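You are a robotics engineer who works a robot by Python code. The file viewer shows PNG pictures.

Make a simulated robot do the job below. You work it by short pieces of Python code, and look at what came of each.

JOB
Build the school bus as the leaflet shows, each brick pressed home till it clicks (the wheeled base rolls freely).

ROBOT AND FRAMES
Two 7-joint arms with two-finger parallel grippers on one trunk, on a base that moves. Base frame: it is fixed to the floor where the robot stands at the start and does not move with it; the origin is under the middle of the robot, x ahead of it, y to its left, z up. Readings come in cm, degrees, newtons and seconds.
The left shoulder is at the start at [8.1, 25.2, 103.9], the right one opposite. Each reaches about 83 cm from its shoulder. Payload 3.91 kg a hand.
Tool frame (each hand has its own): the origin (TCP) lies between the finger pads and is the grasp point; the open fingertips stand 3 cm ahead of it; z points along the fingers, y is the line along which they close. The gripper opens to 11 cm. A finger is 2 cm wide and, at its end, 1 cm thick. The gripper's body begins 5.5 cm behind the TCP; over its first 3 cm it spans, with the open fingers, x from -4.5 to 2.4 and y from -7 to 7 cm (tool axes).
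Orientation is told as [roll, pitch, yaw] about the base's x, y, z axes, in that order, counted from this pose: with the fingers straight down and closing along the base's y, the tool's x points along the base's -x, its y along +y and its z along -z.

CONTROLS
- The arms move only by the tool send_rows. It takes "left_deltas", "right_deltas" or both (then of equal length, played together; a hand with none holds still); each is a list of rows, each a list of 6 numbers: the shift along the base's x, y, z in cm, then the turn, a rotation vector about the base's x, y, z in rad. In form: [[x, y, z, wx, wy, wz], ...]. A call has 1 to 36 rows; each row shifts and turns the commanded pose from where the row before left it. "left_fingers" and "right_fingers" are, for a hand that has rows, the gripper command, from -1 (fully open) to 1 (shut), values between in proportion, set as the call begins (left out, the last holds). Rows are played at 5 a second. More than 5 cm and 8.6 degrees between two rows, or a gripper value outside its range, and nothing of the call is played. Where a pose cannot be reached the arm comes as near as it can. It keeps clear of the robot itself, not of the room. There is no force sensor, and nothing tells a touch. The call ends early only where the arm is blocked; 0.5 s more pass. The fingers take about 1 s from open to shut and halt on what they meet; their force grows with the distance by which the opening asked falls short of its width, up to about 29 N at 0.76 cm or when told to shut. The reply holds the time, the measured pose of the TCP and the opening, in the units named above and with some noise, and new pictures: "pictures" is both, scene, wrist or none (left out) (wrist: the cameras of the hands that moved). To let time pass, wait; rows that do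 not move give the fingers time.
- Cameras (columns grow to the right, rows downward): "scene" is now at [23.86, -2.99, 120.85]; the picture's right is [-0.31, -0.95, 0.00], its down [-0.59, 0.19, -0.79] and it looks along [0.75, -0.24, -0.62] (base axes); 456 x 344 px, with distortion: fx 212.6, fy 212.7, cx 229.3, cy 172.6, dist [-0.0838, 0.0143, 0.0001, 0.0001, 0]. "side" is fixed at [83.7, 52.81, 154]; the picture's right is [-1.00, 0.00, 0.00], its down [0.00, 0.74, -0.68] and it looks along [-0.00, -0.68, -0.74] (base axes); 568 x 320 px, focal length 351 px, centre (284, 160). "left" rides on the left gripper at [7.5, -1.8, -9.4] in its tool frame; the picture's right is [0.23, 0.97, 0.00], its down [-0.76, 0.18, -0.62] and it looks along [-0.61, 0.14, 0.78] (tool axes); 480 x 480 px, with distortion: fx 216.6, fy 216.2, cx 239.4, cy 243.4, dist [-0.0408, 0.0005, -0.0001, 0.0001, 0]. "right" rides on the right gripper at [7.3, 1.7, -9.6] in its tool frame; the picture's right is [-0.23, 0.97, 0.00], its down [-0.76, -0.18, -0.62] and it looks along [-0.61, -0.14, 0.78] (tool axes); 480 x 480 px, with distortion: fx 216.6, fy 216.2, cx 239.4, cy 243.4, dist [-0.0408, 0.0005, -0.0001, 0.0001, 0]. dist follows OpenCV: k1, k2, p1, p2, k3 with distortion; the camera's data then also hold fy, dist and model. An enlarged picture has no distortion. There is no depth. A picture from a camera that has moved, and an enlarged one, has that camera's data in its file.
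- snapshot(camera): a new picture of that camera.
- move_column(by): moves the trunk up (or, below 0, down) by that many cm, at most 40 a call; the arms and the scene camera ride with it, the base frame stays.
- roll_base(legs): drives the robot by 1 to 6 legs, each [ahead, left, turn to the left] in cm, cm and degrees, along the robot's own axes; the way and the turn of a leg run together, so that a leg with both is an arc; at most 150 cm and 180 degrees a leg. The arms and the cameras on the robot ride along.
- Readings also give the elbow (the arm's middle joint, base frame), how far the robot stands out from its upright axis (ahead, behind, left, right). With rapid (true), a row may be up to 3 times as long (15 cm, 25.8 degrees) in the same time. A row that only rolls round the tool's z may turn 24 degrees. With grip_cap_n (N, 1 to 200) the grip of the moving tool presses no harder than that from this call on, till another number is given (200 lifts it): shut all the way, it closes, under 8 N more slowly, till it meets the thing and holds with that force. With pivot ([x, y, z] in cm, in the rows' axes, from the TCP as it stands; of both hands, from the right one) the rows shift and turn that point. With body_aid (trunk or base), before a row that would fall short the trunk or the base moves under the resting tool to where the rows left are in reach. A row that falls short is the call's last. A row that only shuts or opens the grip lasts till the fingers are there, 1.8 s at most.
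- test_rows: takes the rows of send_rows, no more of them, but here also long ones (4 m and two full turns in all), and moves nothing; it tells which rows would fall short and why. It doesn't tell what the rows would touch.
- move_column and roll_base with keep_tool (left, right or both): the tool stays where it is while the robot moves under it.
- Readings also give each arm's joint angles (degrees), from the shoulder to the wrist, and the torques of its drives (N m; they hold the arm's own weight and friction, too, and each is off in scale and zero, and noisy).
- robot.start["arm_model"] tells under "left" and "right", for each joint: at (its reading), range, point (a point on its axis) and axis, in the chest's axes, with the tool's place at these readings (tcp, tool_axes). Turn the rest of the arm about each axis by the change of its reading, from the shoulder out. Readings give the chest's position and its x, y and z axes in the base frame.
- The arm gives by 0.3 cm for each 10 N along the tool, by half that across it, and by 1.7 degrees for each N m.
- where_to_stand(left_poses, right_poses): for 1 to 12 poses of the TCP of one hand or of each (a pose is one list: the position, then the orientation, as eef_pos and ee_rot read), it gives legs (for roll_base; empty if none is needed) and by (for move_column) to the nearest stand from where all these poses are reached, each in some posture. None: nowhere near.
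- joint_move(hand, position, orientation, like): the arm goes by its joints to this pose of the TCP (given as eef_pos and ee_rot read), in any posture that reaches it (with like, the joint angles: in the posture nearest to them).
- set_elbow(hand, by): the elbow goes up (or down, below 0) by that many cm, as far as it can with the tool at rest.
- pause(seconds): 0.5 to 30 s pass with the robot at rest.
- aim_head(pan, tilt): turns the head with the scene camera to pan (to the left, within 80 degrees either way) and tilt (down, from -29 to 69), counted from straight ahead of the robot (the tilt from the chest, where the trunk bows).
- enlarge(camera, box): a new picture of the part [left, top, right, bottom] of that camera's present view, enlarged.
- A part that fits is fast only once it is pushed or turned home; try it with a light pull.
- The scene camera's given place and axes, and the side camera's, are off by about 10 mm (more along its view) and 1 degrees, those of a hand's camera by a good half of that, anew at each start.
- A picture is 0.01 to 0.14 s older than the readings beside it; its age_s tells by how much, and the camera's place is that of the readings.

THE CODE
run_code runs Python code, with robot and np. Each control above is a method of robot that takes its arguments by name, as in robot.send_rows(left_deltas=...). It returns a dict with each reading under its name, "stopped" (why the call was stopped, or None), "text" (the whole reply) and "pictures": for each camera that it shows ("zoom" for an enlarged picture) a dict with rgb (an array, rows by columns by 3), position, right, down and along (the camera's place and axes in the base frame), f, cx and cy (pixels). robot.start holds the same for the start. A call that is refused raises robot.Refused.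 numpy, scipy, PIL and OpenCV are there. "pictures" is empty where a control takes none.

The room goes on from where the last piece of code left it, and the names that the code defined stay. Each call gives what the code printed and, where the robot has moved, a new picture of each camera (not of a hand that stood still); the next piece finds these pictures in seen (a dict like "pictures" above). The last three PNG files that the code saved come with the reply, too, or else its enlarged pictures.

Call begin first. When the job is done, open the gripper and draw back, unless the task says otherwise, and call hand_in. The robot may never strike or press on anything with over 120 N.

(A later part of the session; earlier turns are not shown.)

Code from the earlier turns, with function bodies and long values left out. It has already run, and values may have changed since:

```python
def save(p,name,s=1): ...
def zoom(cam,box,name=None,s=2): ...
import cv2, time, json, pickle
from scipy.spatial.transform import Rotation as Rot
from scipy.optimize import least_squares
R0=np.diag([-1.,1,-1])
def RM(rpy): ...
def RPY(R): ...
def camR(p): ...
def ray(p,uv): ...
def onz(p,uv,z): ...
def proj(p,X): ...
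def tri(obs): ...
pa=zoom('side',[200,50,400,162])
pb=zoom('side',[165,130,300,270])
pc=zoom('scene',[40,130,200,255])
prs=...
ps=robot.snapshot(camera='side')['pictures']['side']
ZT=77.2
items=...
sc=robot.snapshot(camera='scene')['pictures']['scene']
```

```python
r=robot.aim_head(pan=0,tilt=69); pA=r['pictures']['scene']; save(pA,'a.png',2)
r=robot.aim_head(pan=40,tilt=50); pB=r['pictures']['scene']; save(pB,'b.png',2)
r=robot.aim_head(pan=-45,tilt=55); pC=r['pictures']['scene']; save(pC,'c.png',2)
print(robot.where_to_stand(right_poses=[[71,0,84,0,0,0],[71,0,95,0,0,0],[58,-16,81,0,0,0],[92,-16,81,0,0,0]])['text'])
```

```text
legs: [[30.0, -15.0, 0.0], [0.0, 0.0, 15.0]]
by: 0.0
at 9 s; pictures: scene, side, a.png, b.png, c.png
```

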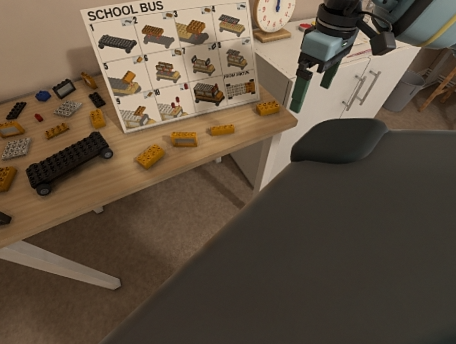

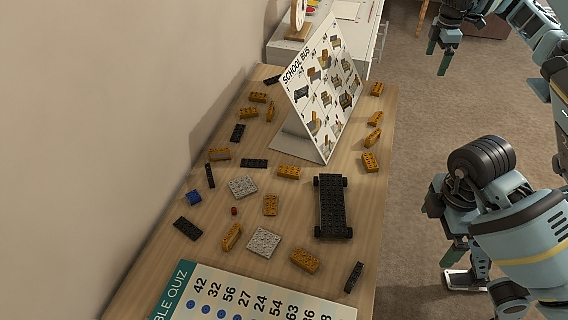

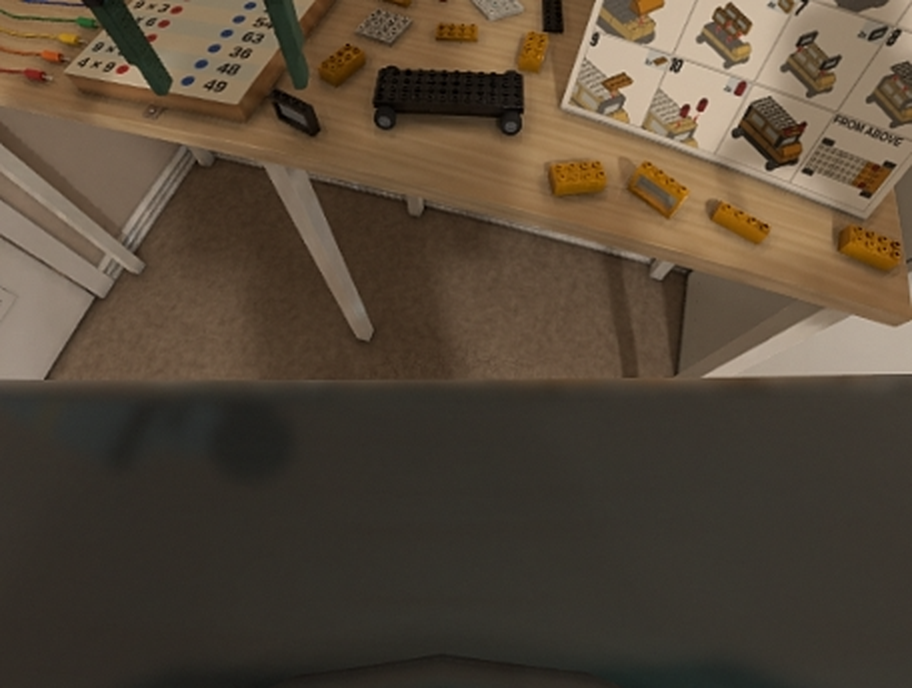

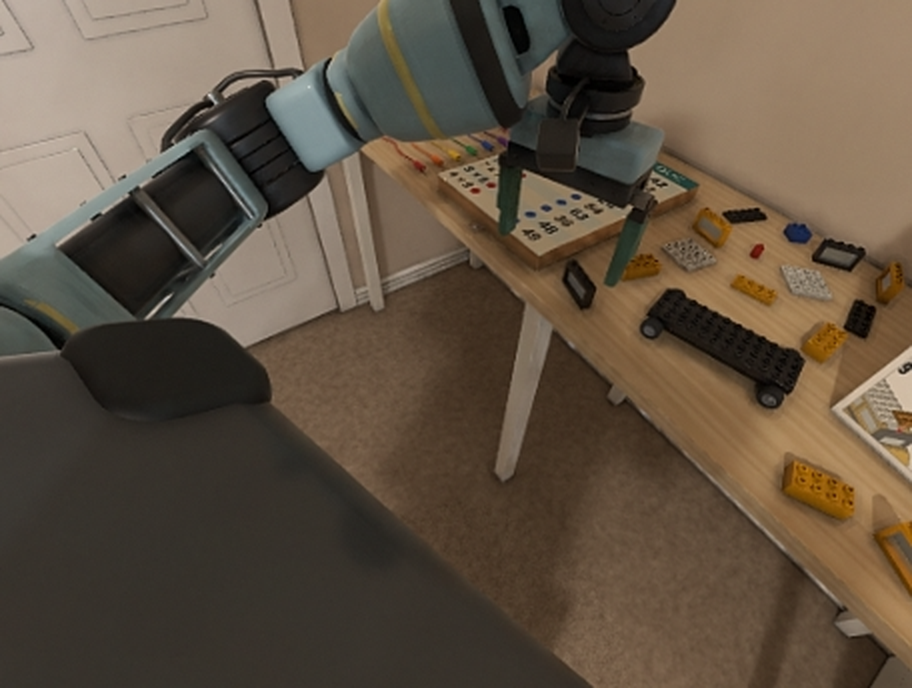

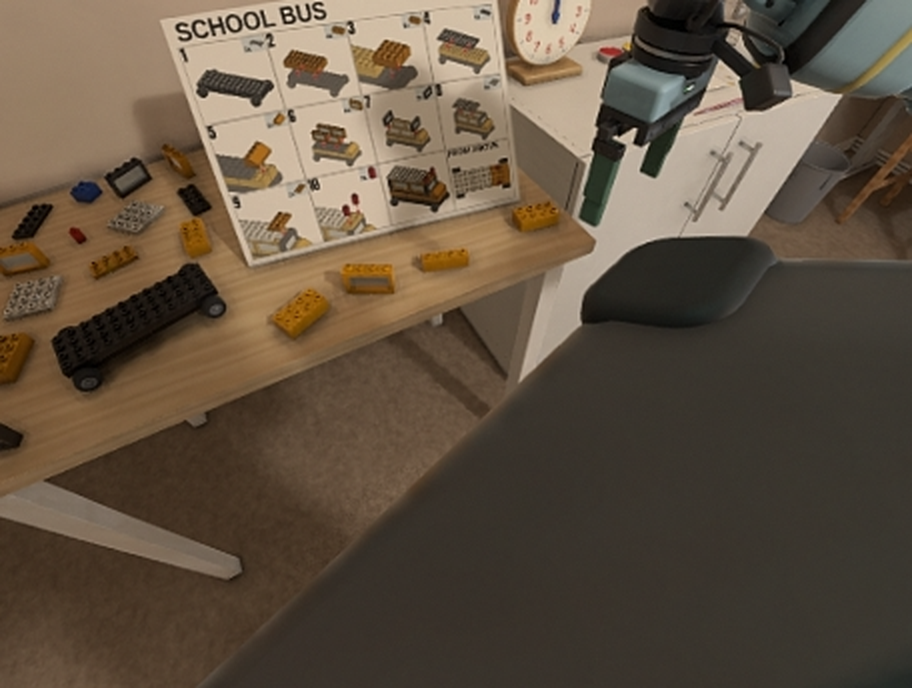

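```python
print('mid leg',onz(pA,(363/2,338/2),0), onz(pB,(504/2,478/2),0))
print('left leg',onz(pB,(377/2,308/2),0))
pr=robot.start['pictures']['right']
print('right leg',onz(pr,(170,139),0), 'mid',onz(pr,(329,151),0))
print('wheel',onz(pr,(232,25),7),onz(pr,(295,5),10))
print('table edge',onz(pA,[(0,105/2),(250,122),(910/2,322/2)],76))
print(robot.start['pictures']['left']['rgb'].shape)
zoom('right',[0,0,480,480],'a.png',1.5)
zoom('side',[400,120,568,320],'b.png',1.5)
```

```text
mid leg [68.285 28.287  0.   ] [67.304 27.123  0.   ]
left leg [ 91.253 106.675   0.   ]
right leg [ 43.335 -51.092   0.   ] mid [66.831 25.344  0.   ]
wheel [ 11.07  -11.301   7.   ] [11.084 10.719 10.   ]
table edge [[ 75.437  69.22   76.   ]
 [ 48.634  -4.727  76.   ]
 [ 39.161 -51.568  76.   ]]
(480, 480, 3)
at 9 s; pictures: a.png, b.png
```

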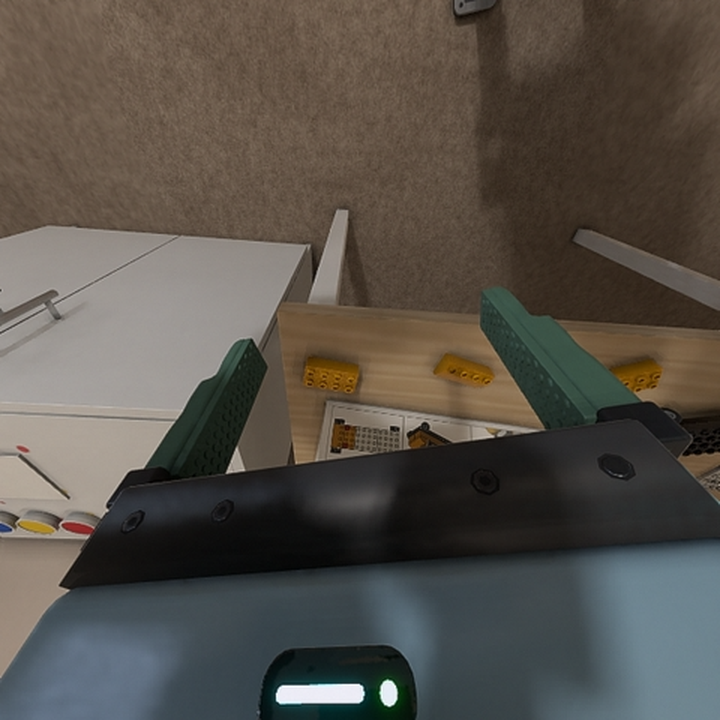

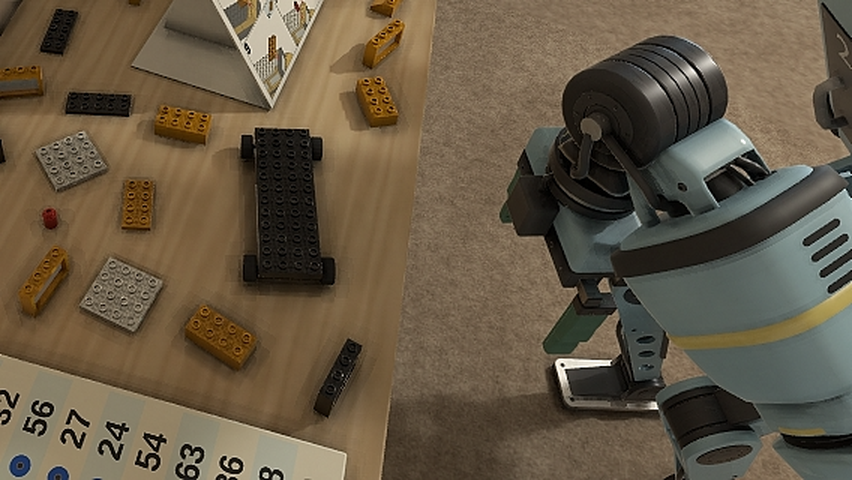

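```python
for i in range(5):
    r=robot.snapshot(camera='right'); print(r.keys() if i==0 else '', r.get('right_eef_pos'), r.get('right_ee_rot'), r['pictures']['right']['position'], r['pictures']['right']['along'])
for i in range(5):
    r=robot.pause(seconds=0.5); print(r['right_eef_pos'], r['right_ee_rot'], r['left_eef_pos'], r['left_ee_rot'],r['robot x, y, heading'])
r=robot.enlarge(camera='right',box=[200,200,280,280]); print(r.keys()); print({a:b for a,b in r['pictures']['zoom'].items() if a!='rgb'})
zoom('side',[410,130,510,260],'a.png',2)
```

```text
dict_keys(['stopped', 'text', 'taken', 'pictures']) None None [ 26.38 -42.15 104.26] [ 0.608 -0.141 -0.782]
 None None [ 26.38 -42.15 104.26] [ 0.608 -0.141 -0.782]
 None None [ 26.38 -42.15 104.26] [ 0.608 -0.141 -0.782]
 None None [ 26.38 -42.15 104.26] [ 0.608 -0.141 -0.782]
 None None [ 26.38 -42.15 104.26] [ 0.608 -0.141 -0.782]
[33.68, -44.12, 94.62] [0.0, -0.1, -0.1] [52.92, 18.36, 95.62] [0.0, 0.1, 0.1] [-0.01, -0.15, 0.1]
[33.68, -44.12, 94.62] [0.0, -0.1, -0.1] [52.92, 18.36, 95.62] [0.0, 0.1, 0.1] [-0.01, -0.15, 0.1]
[33.68, -44.12, 94.63] [0.0, -0.1, -0.1] [52.92, 18.36, 95.62] [0.0, 0.1, 0.1] [-0.01, -0.15, 0.1]
[33.68, -44.12, 94.63] [0.0, -0.1, -0.1] [52.92, 18.36, 95.61] [0.0, 0.1, 0.1] [-0.01, -0.15, 0.1]
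[33.68, -44.12, 94.63] [0.0, -0.1, -0.1] [52.92, 18.36, 95.62] [0.0, 0.1, 0.1] [-0.01, -0.15, 0.1]
dict_keys(['stopped', 'text', '5.97 times; it has an f, cx and cy of its own', 'pictures'])
{'position': array([ 26.38, -42.15, 104.26]), 'right': array([0.227, 0.974, 0.001]), 'down': array([ 0.761, -0.178,  0.624]), 'along': array([ 0.608, -0.141, -0.782]), 'f': 1293.8, 'cx': 236.5, 'cy': 260.4, 'age_s': 0.033}
at 11 s; pictures: scene, side, a.png
```

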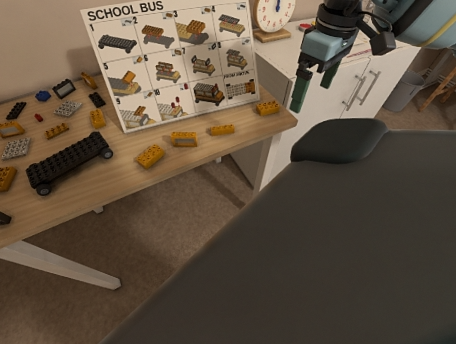

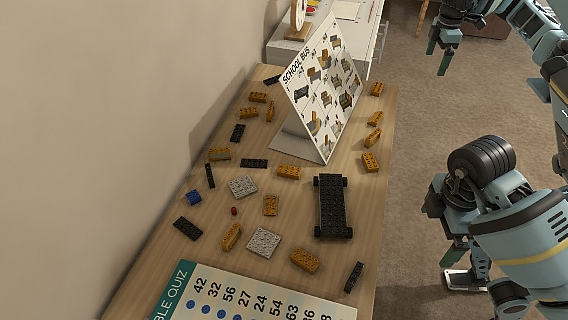

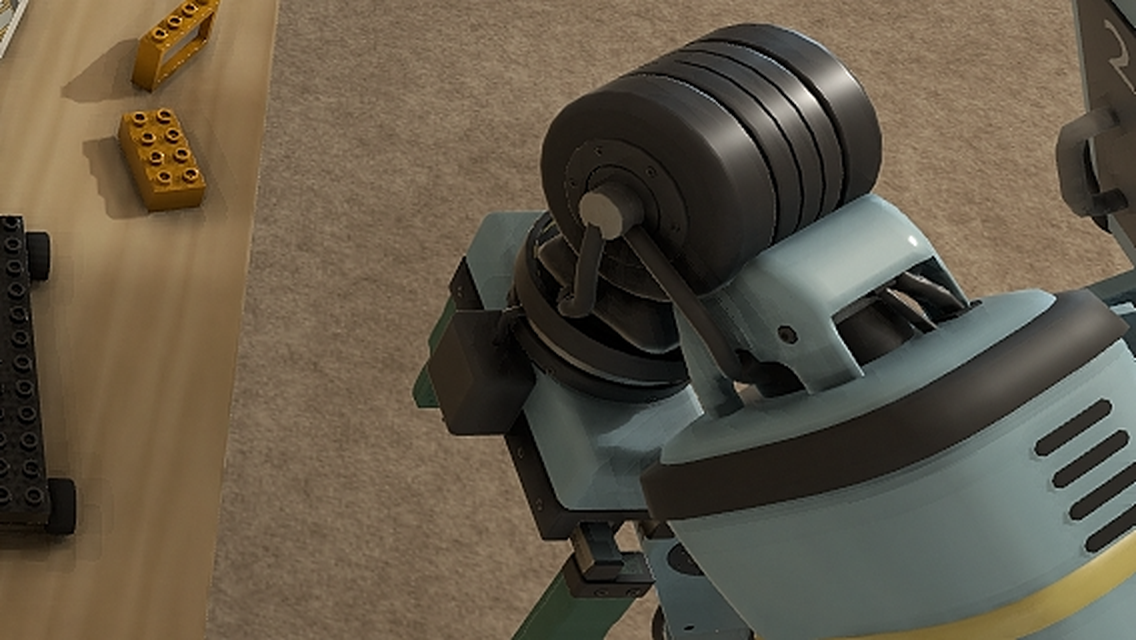

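```python
S={'last':r if 'right_eef_pos' in r else None}
def upd(r):
    if 'right_eef_pos' in r: S['last']=r
    return r
upd(robot.pause(seconds=0.5))
def pos(h): return np.array(S['last'][h+'_eef_pos'],float)
def rot(h): return RM(S['last'][h+'_ee_rot'])
def info(h):
    L=S['last']; print(h,'pos',L[h+'_eef_pos'],'rot',L[h+'_ee_rot'],'w',L[h+'_grip_width'],'q',L[h+'_joint angles'],'elb',L[h+'_elbow'],'stopped',L['stopped'])
def mkrows(dp,dR,step=3.0,ang=6.0,nmin=1):
    rv=Rot.from_matrix(dR).as_rotvec() if np.ndim(dR)==2 else np.array(dR,float)
    n=int(max(nmin,np.ceil(np.linalg.norm(dp)/step),np.ceil(np.degrees(np.linalg.norm(rv))/ang)))
    return [list(np.r_[np.array(dp,float)/n,rv/n])]*n
def send(h,rows,fing=None,**kw):
    r=None
    for i in range(0,len(rows),36):
        a={h+'_deltas':[[float(x) for x in q] for q in rows[i:i+36]]}
        if fing is not None: a[h+'_fingers']=float(fing)
        r=upd(robot.send_rows(**a,**kw))
        if r['stopped']:
            print('STOPPED',r['stopped']); break
    return r
def test(h,rows):
    return robot.test_rows(**{h+'_deltas':[[float(x) for x in q] for q in rows]})['text']
def rel(h,dp,rv=(0,0,0),step=3.0,ang=6.0,fing=None,**kw):
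    return send(h,mkrows(dp,np.radians(rv),step,ang),fing,**kw)
print(test('right',mkrows([0,0,0],np.radians([0,0,120]),ang=10)))
print(test('right',mkrows([0,0,0],np.radians([0,0,-230]),ang=10)))
```

```text
right hand would fall short: row 4, 5, 6, 7, 8, 9, 10, 11, 12 (row 4: joint 7 at its end (1 is at the shoulder); short by 0.1 cm and 12.0 degrees; another posture of the arm reaches the last pose; with body_aid the robot looks for a place from which the rows are in reach)
every row is in reach
at 12 s; pictures: scene, side
```

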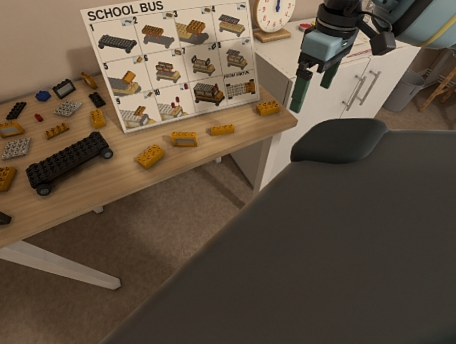

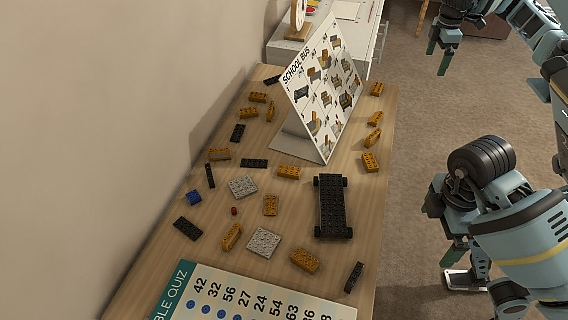

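```python
r=rel('right',[0,0,0],[0,0,-225],ang=8,pictures='wrist'); info('right'); pL=r['pictures']['right']; save(pL,'a.png',2)
```

```text
right pos [33.7, -44.16, 94.65] rot [0.0, 0.0, 134.8] w 11.02 q [111.3, 95.5, -56.7, 128.1, -75.9, 105.3, 80.1] elb [8.01, -58.82, 104.51] stopped None
at 18 s; pictures: scene, right, side, a.png
```

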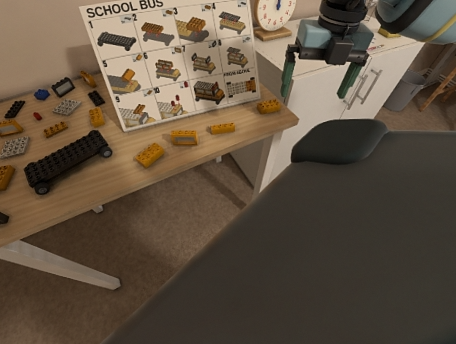

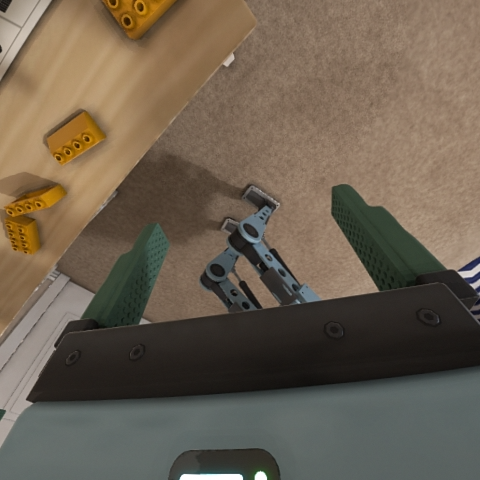

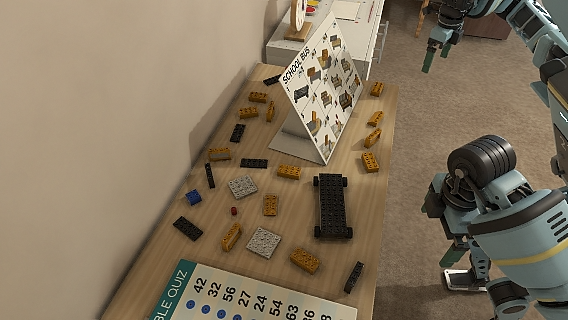

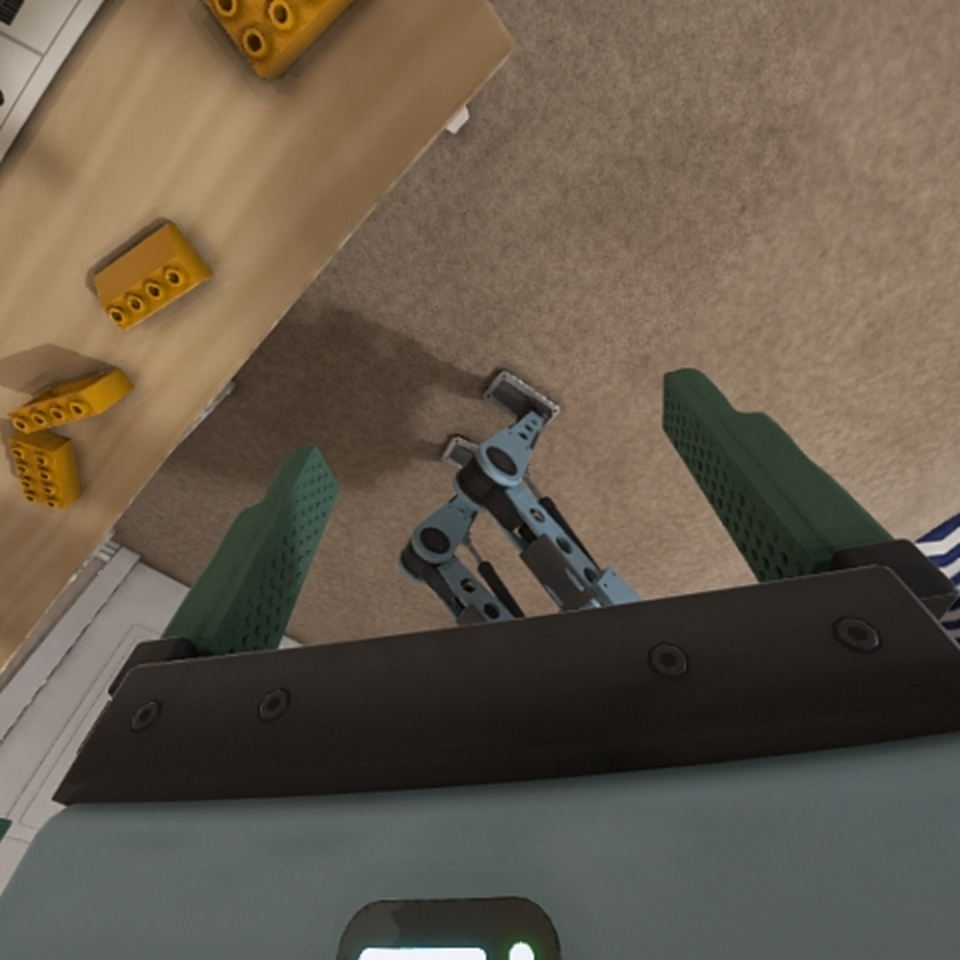

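```python
ax=np.array([-0.707,-0.707,0])  # tool y
rows=mkrows([0,0,2],np.radians(-40*ax)); print(test('right',rows))
r=send('right',rows,pictures='wrist'); info('right'); pL=r['pictures']['right']
im=pL['rgb'].copy()
for z in (70,77,85,95):
    for x in (0,10,20,30):
        u=proj(pL,[x,-8,z])[0]; cv2.circle(im,(int(u[0]),int(u[1])),2,(255,0,0) if z==77 else (0,255,0),-1)
save(im,'a.png',2)
```

```text
every row is in reach
right pos [33.68, -44.03, 96.9] rot [-0.1, -40.3, 134.9] w 11.02 q [29.3, 119.3, -6.7, 102.7, -31.4, 98.8, 50.9] elb [12.58, -54.82, 118.75] stopped None
at 22 s; pictures: scene, right, side, a.png
```

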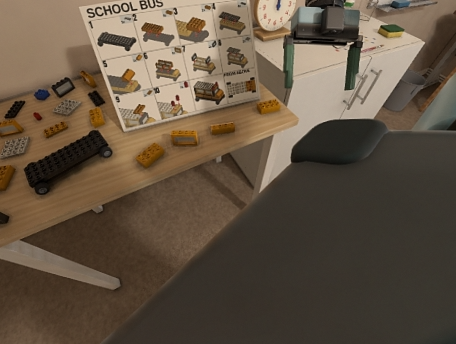

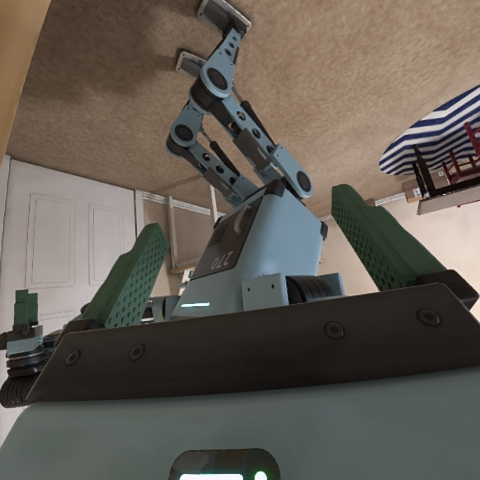

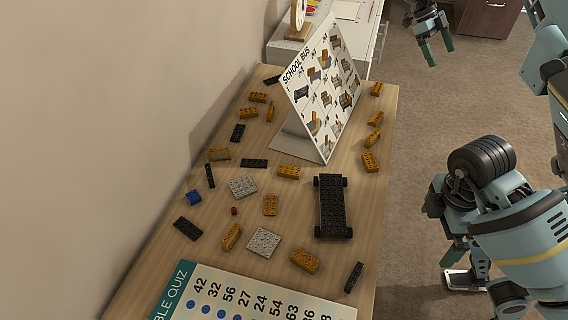

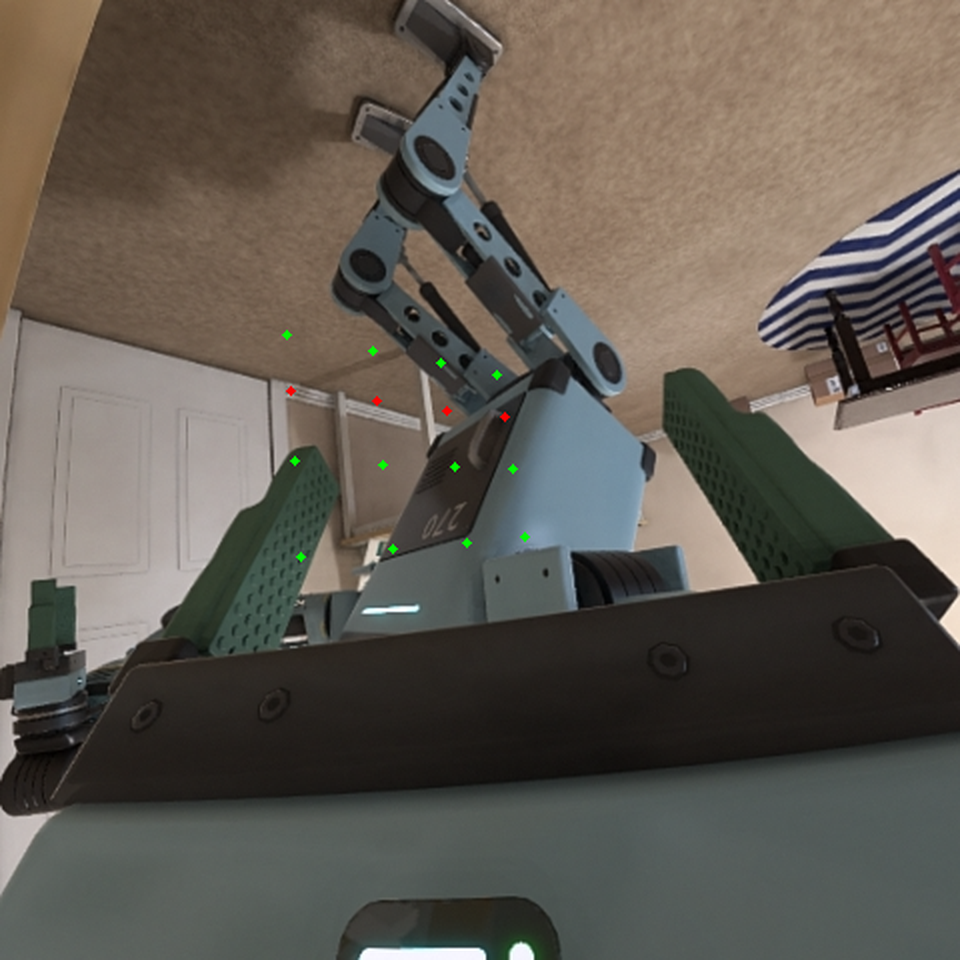

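```python
r=send('right',mkrows([0,0,2],np.radians(40*ax)))
r=rel('right',[0,0,0],[0,0,180],ang=8); info('right')
r=upd(robot.move_column(by=12)); print(r['text'])
```

```text
right pos [33.67, -44.15, 98.72] rot [0.0, -0.1, -45.2] w 11.02 q [65.7, 104.3, -10.8, 125.1, -67.4, 100.0, -103.1] elb [6.84, -57.71, 111.29] stopped None
time_s: 31.1
left_eef_pos: [53.06, 18.36, 107.33]
left_ee_rot: [0.0, 0.3, 0.0]
left_grip_width: 11.01
left_joint angles: [110.0, 31.8, -62.2, 91.9, 86.1, -115.1, 58.1]
left_joint torques: [19.12, 0.7, 9.48, 0.54, 0.08, 0.02, 0.02]
left_elbow: [35.47, 40.46, 113.66]
right_eef_pos: [33.83, -44.1, 110.67]
right_ee_rot: [0.1, 0.0, -45.0]
right_grip_width: 11.02
right_joint angles: [41.8, 99.7, 5.4, 121.6, -70.1, 103.2, -102.0]
right_joint torques: [5.46, 13.8, 7.59, -2.45, 0.05, 0.08, 0.08]
right_elbow: [7.04, -58.42, 121.62]
trunk travel left (down, up): [-41.2, 10.3]
robot x, y, heading: [-0.01, -0.15, 0.1]
stands out: [58.2, 28.5, 48.4, 65.3]
chest position: [4.26, -0.04, 115.92]
chest axes: [[0.903, 0.0001, -0.4297], [0.0, 1.0, 0.0001], [0.4297, -0.0001, 0.903]]
head pan, tilt: [-44.9, 55.0]
at 31 s; pictures: scene, right, left, side
```

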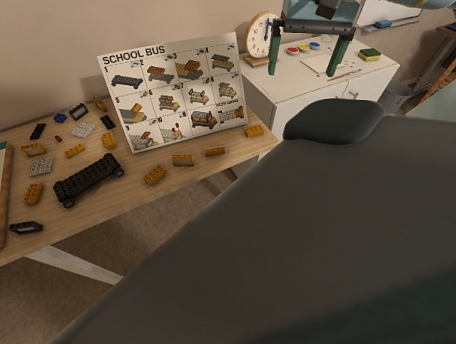

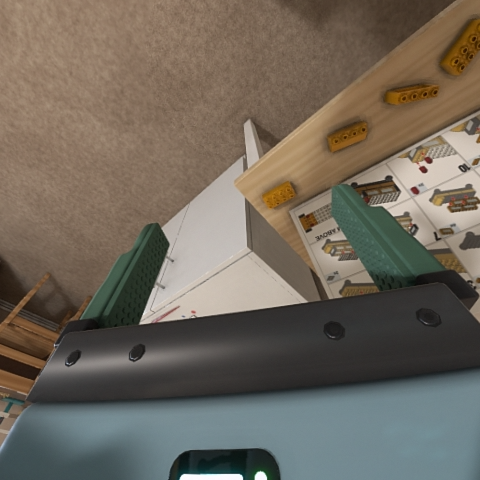

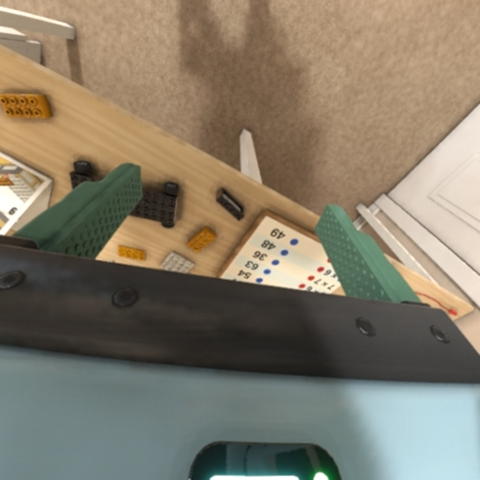

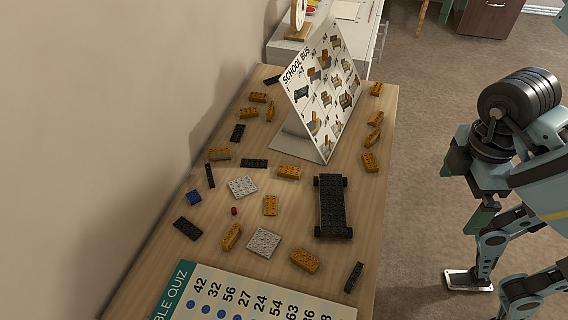

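```python
r=rel('right',[0,14,0],[0,0,45]); info('right')
r=rel('left',[-12,6,0]); info('left')
r=upd(robot.roll_base(legs=[[0,0,-16]])); print(r['robot x, y, heading'],r['stopped'])
r=upd(robot.roll_base(legs=[[31,4,0]])); print(r['text'])
r=upd(robot.aim_head(pan=10,tilt=55))
```

```text
right pos [33.64, -30.09, 110.84] rot [0.0, 0.1, 0.1] w 11.02 q [12.5, 122.0, 32.1, 131.7, -56.0, 81.0, -128.5] elb [12.87, -52.55, 133.0] stopped None
left pos [41.21, 24.3, 107.45] rot [0.0, -0.2, -0.1] w 11.01 q [123.3, 54.8, -77.0, 120.9, 103.9, -104.0, 68.3] elb [27.74, 50.74, 118.11] stopped None
[0.17, 0.04, -16.1] None
time_s: 39.0
left_eef_pos: [76.94, 7.46, 107.48]
left_ee_rot: [0.0, -0.1, -15.8]
left_grip_width: 11.01
left_joint angles: [123.3, 54.7, -77.0, 120.8, 103.9, -104.0, 68.2]
left_joint torques: [13.79, 0.19, 8.94, -2.04, -0.02, 0.15, -0.06]
left_elbow: [71.05, 36.78, 118.18]
right_eef_pos: [55.02, -42.89, 110.87]
right_ee_rot: [0.1, 0.2, -15.7]
right_grip_width: 11.02
right_joint angles: [13.4, 122.2, 31.8, 131.4, -55.4, 81.3, -128.8]
right_joint torques: [6.42, 8.9, 6.3, -4.3, -0.02, -0.03, 0.08]
right_elbow: [29.01, -58.61, 132.84]
trunk travel left (down, up): [-41.1, 10.4]
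robot x, y, heading: [30.62, -4.68, -15.9]
stands out: [45.8, 28.7, 57.6, 60.4]
chest position: [35.0, -5.82, 115.67]
chest axes: [[0.8675, -0.2441, -0.4335], [0.2709, 0.9626, 0.0001], [0.4173, -0.1175, 0.9012]]
head pan, tilt: [-44.9, 55.0]
at 41 s; pictures: scene, right, left, side
```

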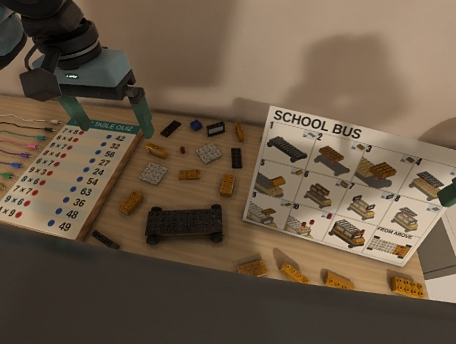

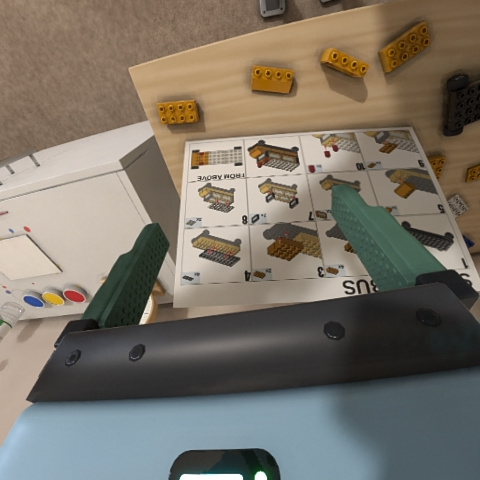

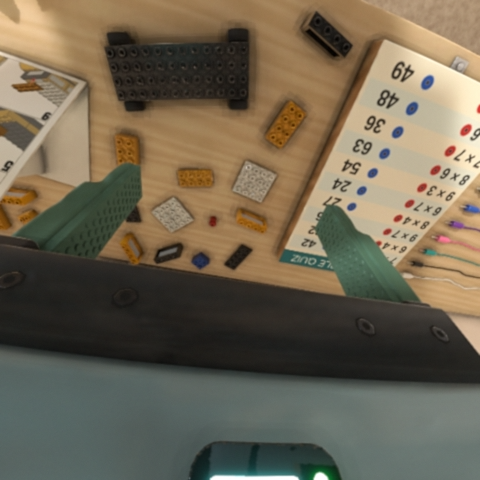

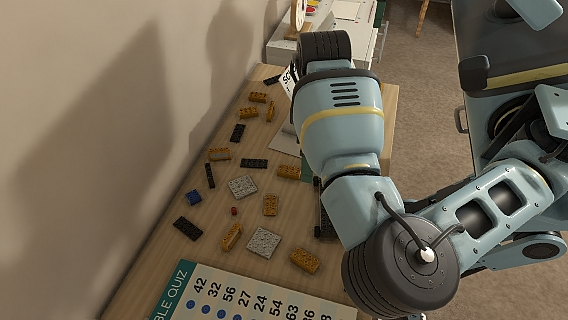

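```python
def go(h,p,R=None,step=3.0,ang=6.0,fing=None,fix=0,chk=True,tol=0.04,**kw):
    if R is None: R=rot(h)
    if np.ndim(R)==0: R=RM([0,0,R])
    elif np.ndim(R)==1: R=RM(R)
    p=np.array(p,float)
    rows=mkrows(p-pos(h),R@rot(h).T,step,ang)
    if chk and len(rows)>1:
        t=test(h,rows[:36])
        if 'every row' not in t: raise RuntimeError(t)
    r=send(h,rows,fing,**kw)
    if r['stopped']: raise RuntimeError(r['stopped'])
    for i in range(fix):
        dp=p-pos(h); dR=R@rot(h).T
        if np.linalg.norm(dp)<tol and np.degrees(Rot.from_matrix(dR).magnitude())<0.2: break
        r=send(h,mkrows(dp,dR)+[[0]*6],**kw)
    return r
r=go('left',[74,2,95],0,pictures='wrist'); info('left')
p=r['pictures']['left']
print(proj(p,[70.5,0,80.3]))
z=zoom('left',[110,0,370,260],'a.png',2)
```

```text
left pos [73.87, 1.97, 95.17] rot [0.2, 0.0, 0.0] w 11.01 q [111.7, 47.3, -86.6, 126.6, 88.0, -92.1, 94.8] elb [73.41, 32.82, 113.06] stopped None
[[228.106 124.054]]
at 42 s; pictures: scene, left, side, a.png
```

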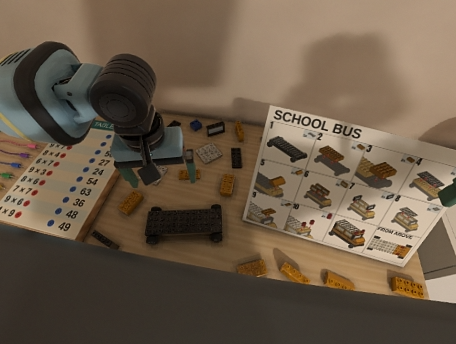

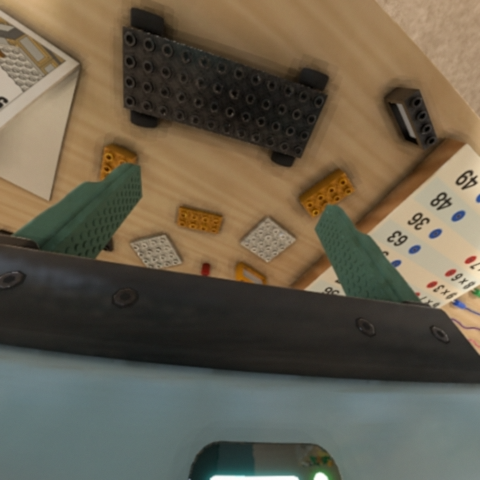

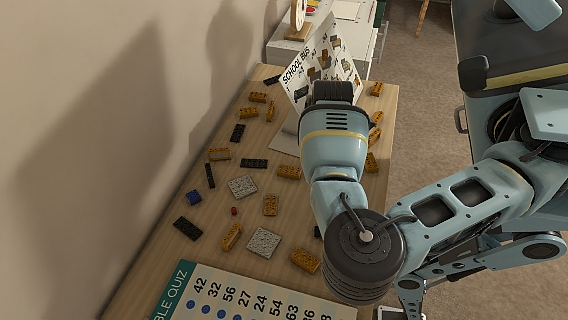

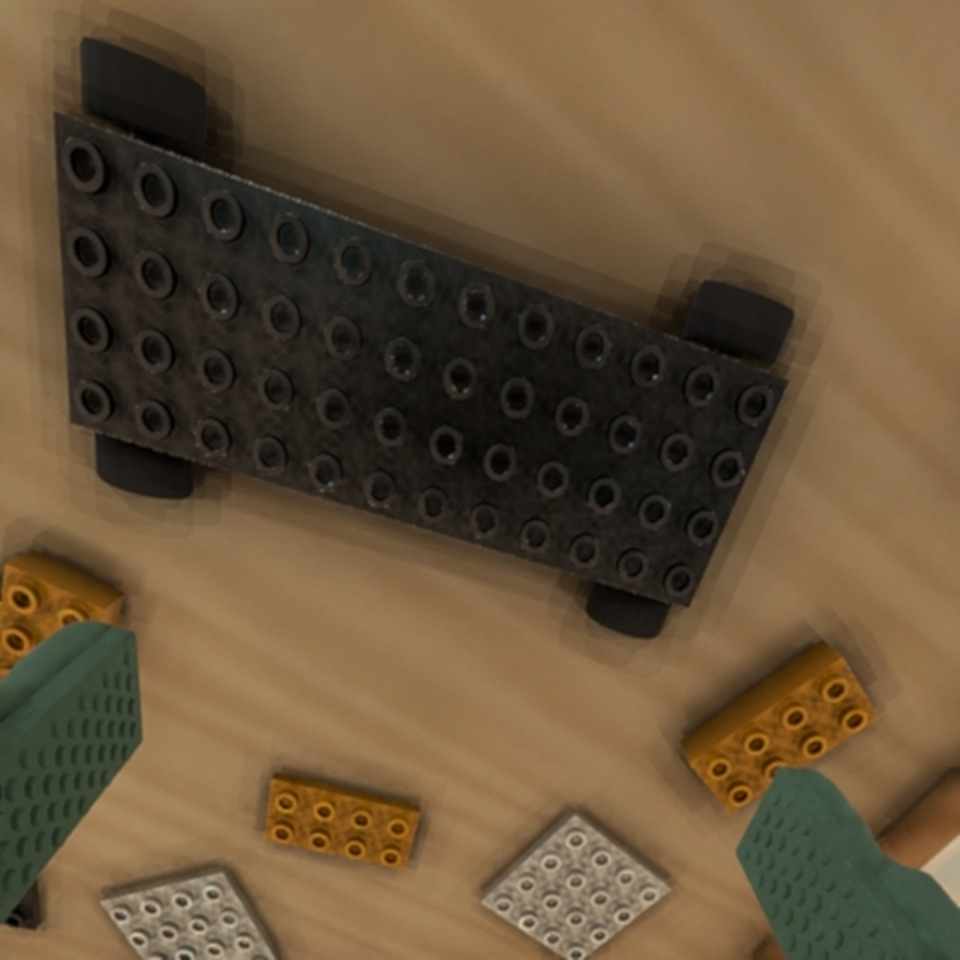

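```python
def rectify(p,o,ex,ey,xr,yr,res=0.02):
    xs=np.arange(xr[0],xr[1]+1e-9,res); ys=np.arange(yr[0],yr[1]+1e-9,res)
    X,Y=np.meshgrid(xs,ys)
    P=np.array(o)+X.reshape(-1,1)*np.array(ex)+Y.reshape(-1,1)*np.array(ey)
    uv=proj(p,P).astype(np.float32)+np.float32(OFF)
    return cv2.remap(p['rgb'],uv[:,0].reshape(X.shape),uv[:,1].reshape(X.shape),cv2.INTER_LINEAR)
OFF=-0.5
z=zoom('left',[120,20,200,100])
im=rectify(z,[0,0,80.6],[0,-1,0],[-1,0,0],(2,11),(-75,-66),0.0125)
im=(np.clip(im/255.,0,1)**0.6*255).astype(np.uint8)
z2=zoom('left',[165,185,245,265])
save(np.hstack([cv2.resize(im,(720,720)),cv2.resize(z2['rgb'],(720,720),interpolation=cv2.INTER_CUBIC)]),'a.png')
```

```text
at 42 s; pictures: a.png
```

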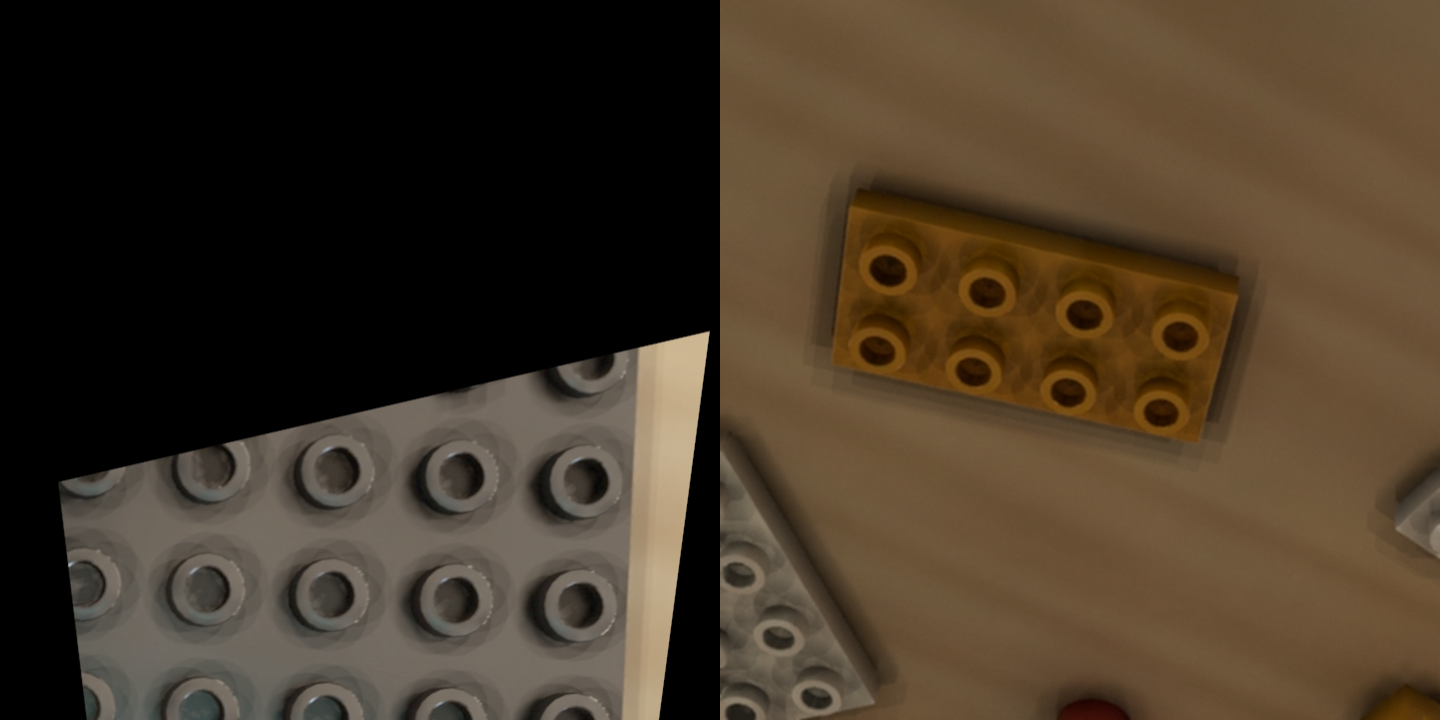

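```python
from scipy import ndimage as ndi
PITCH=1.6; RES=0.025
def grid(nx,ny): return np.array([[(i-(nx-1)/2)*PITCH,(j-(ny-1)/2)*PITCH,0] for i in range(nx) for j in range(ny)])
def Rz(a): return Rot.from_euler('z',a,degrees=True).as_matrix()
def mkker(res):
    n=int(0.6/res); y,x=np.mgrid[-n:n+1,-n:n+1]*res; r=np.hypot(x,y)
    def band(a,b): return np.clip((r-a)/res+.5,0,1)*np.clip((b-r)/res+.5,0,1)
    ring=band(0.30,0.455); hole=band(0.17,0.29); out=band(0.47,0.58)
    k=ring/ring.sum()-0.6*hole/hole.sum()-0.4*out/out.sum()
    return k.astype(np.float32),(ring+hole+out).astype(np.float32)
KER,KM=mkker(RES)
def ringmap(p,R,t,xr,yr):
    im=rectify(p,t,R[:,0],R[:,1],xr,yr,RES)
    valid=(im.max(axis=2)>0).astype(np.float32)
    g=np.log(im.astype(np.float32)@np.float32([.45,.4,.15])+8)
    w=KM/KM.sum()
    m=cv2.filter2D(g,-1,w); v=cv2.filter2D(g*g,-1,w)-m*m
    kn=np.sqrt((KER**2/np.maximum(w,1e-9)).sum())
    s=cv2.filter2D(g,-1,KER)/kn/np.sqrt(np.maximum(v,0)+0.03**2)
    s[cv2.filter2D(valid,-1,w)<0.98]=0
    return s,im
CAL={'left':np.zeros(6),'right':np.zeros(6)}
def cc(p,d):
    q=dict(p); Rc=camR(p); U,_,V=np.linalg.svd(Rc); Rc=U@V
    Rn=Rc@Rot.from_rotvec(d[3:6]).as_matrix()
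    q['position']=np.array(p['position'])+Rc@d[:3]; q['right'],q['down'],q['along']=Rn.T
    return q
def coarse(p,R,t,st,sxy=0.7,sa=6,da=1.0):
    ext=np.abs(st[:,:2]).max(0)+sxy+1.0+np.radians(sa)*np.abs(st[:,:2]).max()
    s,im=ringmap(p,R,t,(-ext[0],ext[0]),(-ext[1],ext[1]))
    s=cv2.GaussianBlur(np.maximum(s,0)**2,(0,0),1.5); n=int(sxy/RES); best=(-1,)
    for a in np.arange(-sa,sa+1e-6,da):
        q=st@Rz(a).T; acc=np.zeros((2*n+1,2*n+1))
        for x,y,_ in q:
            i=int(round((y+ext[1])/RES)); j=int(round((x+ext[0])/RES))
            acc+=s[i-n:i+n+1,j-n:j+n+1]
        k=np.unravel_index(acc.argmax(),acc.shape)
        if acc[k]>best[0]: best=(acc[k],a,(k[1]-n)*RES,(k[0]-n)*RES)
    return R@Rz(best[1]), t+R@np.array([best[2],best[3],0]), best[0]/len(st)
def detect(p,R,t,st,sr=0.2,thr=0.4):
    lo=st[:,:2].min(0)-1.0-sr; hi=st[:,:2].max(0)+1.0+sr
    s,im=ringmap(p,R,t,(lo[0],hi[0]),(lo[1],hi[1])); n=int(sr/RES); out=[]
    for k,(x,y,_) in enumerate(st):
        i=int(round((y-lo[1])/RES)); j=int(round((x-lo[0])/RES))
        w=s[i-n:i+n+1,j-n:j+n+1]; a,b=np.unravel_index(w.argmax(),w.shape)
        if w[a,b]<thr or a in(0,2*n) or b in (0,2*n): continue
        dy=0.5*(w[a-1,b]-w[a+1,b])/(w[a-1,b]-2*w[a,b]+w[a+1,b]-1e-9); dx=0.5*(w[a,b-1]-w[a,b+1])/(w[a,b-1]-2*w[a,b]+w[a,b+1]-1e-9)
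        L=np.array([lo[0]+(j-n+b+dx)*RES,lo[1]+(i-n+a+dy)*RES,0])
        out.append((k,proj(p,t+R@L)[0],float(w[a,b])))
    return out
def resid(p,R,t,st,det):
    X=t+st[[d[0] for d in det]]@R.T; uv=np.array([d[1] for d in det])
    dist=np.linalg.norm(X-p['position'],axis=1,keepdims=True)
    return ((proj(p,X)-uv)*dist/p['f']).ravel()
def fitpose(obs,R,t,st,free='xyza'):
    # obs: [(p,det)], free among x y z (world) r p a (world rotations)
    idx=['xyzrpa'.index(c) for c in free]
    def mk(v):
        u=np.zeros(6); u[idx]=v
        return Rot.from_rotvec(u[3:]).as_matrix()@R,t+u[:3]
    f=lambda v: np.concatenate([resid(p,*mk(v),st,d) for p,d in obs if len(d)])
    s=least_squares(f,np.zeros(len(idx)),loss='soft_l1',f_scale=0.015)
    return (*mk(s.x),float(np.sqrt(np.mean(s.fun**2))))
def yaw(R): return float(np.degrees(np.arctan2(R[1,0],R[0,0])))
def drawstuds(im,p,R,t,st,col=(0,255,0),s=1,r=0.47):
    a=np.linspace(0,2*np.pi,25); c=np.c_[np.cos(a),np.sin(a),0*a]*r
    for x in st:
        uv=(proj(p,t+(x+c)@R.T))*s-0.5
        if np.abs(uv).max()<5000: cv2.polylines(im,[np.round(uv*16).astype(np.int32)],True,col,1,cv2.LINE_AA,4)
def big(p,s=2,g=0.75):
    im=cv2.resize(p['rgb'],None,fx=s,fy=s,interpolation=cv2.INTER_CUBIC)
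    return (255*(im/255.)**g).astype(np.uint8)
z=zoom('left',[110,0,370,260])
stB=grid(12,4)
c=onz(z,np.array([(84,165),(755,405),(95,400),(680,580)])/2,80.0); print(c)
R,t,sc=coarse(z,Rz(np.degrees(np.arctan2(*(c[1]-c[0])[[1,0]]))),c.mean(0),stB); print(yaw(R),t,sc)
for it in range(3):
    det=detect(z,R,t,stB,sr=0.35); R,t,e=fitpose([(z,det)],R,t,stB,'xyzrpa'); print(len(det),yaw(R),t,R[:,2],e)
im=big(z); drawstuds(im,z,R,t,stB,s=2); save(im,'a.png'); print(np.round([d[2] for d in det],2))
BASE=[R,t]
```

```text
[[65.852 -9.4   80.   ]
 [66.62   8.071 80.   ]
 [70.583 -9.556 80.   ]
 [71.358  7.855 80.   ]]
87.48307086777348 [68.627 -0.783 80.   ] 0.3416167205820481
48 87.52189262351214 [68.635 -0.772 79.99 ] [-0.009  0.003  1.   ] 0.012648102444616978
48 87.52262323538326 [68.635 -0.772 79.99 ] [-0.009  0.002  1.   ] 0.012487753277275509
48 87.52239834143623 [68.635 -0.772 79.99 ] [-0.009  0.002  1.   ] 0.012477937271841204
[0.62 0.66 0.67 0.69 0.64 0.66 0.66 0.69 0.63 0.66 0.64 0.67 0.55 0.58 0.67 0.66 0.57 0.66 0.56 0.68 0.56 0.71 0.65 0.68 0.6  0.79 0.72 0.68 0.58
 0.82 0.85 0.78 0.65 0.79 0.8  0.71 0.68 0.76 0.73 0.7  0.63 0.8  0.78 0.71 0.64 0.72 0.76 0.7 ]
at 42 s; pictures: a.png
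```

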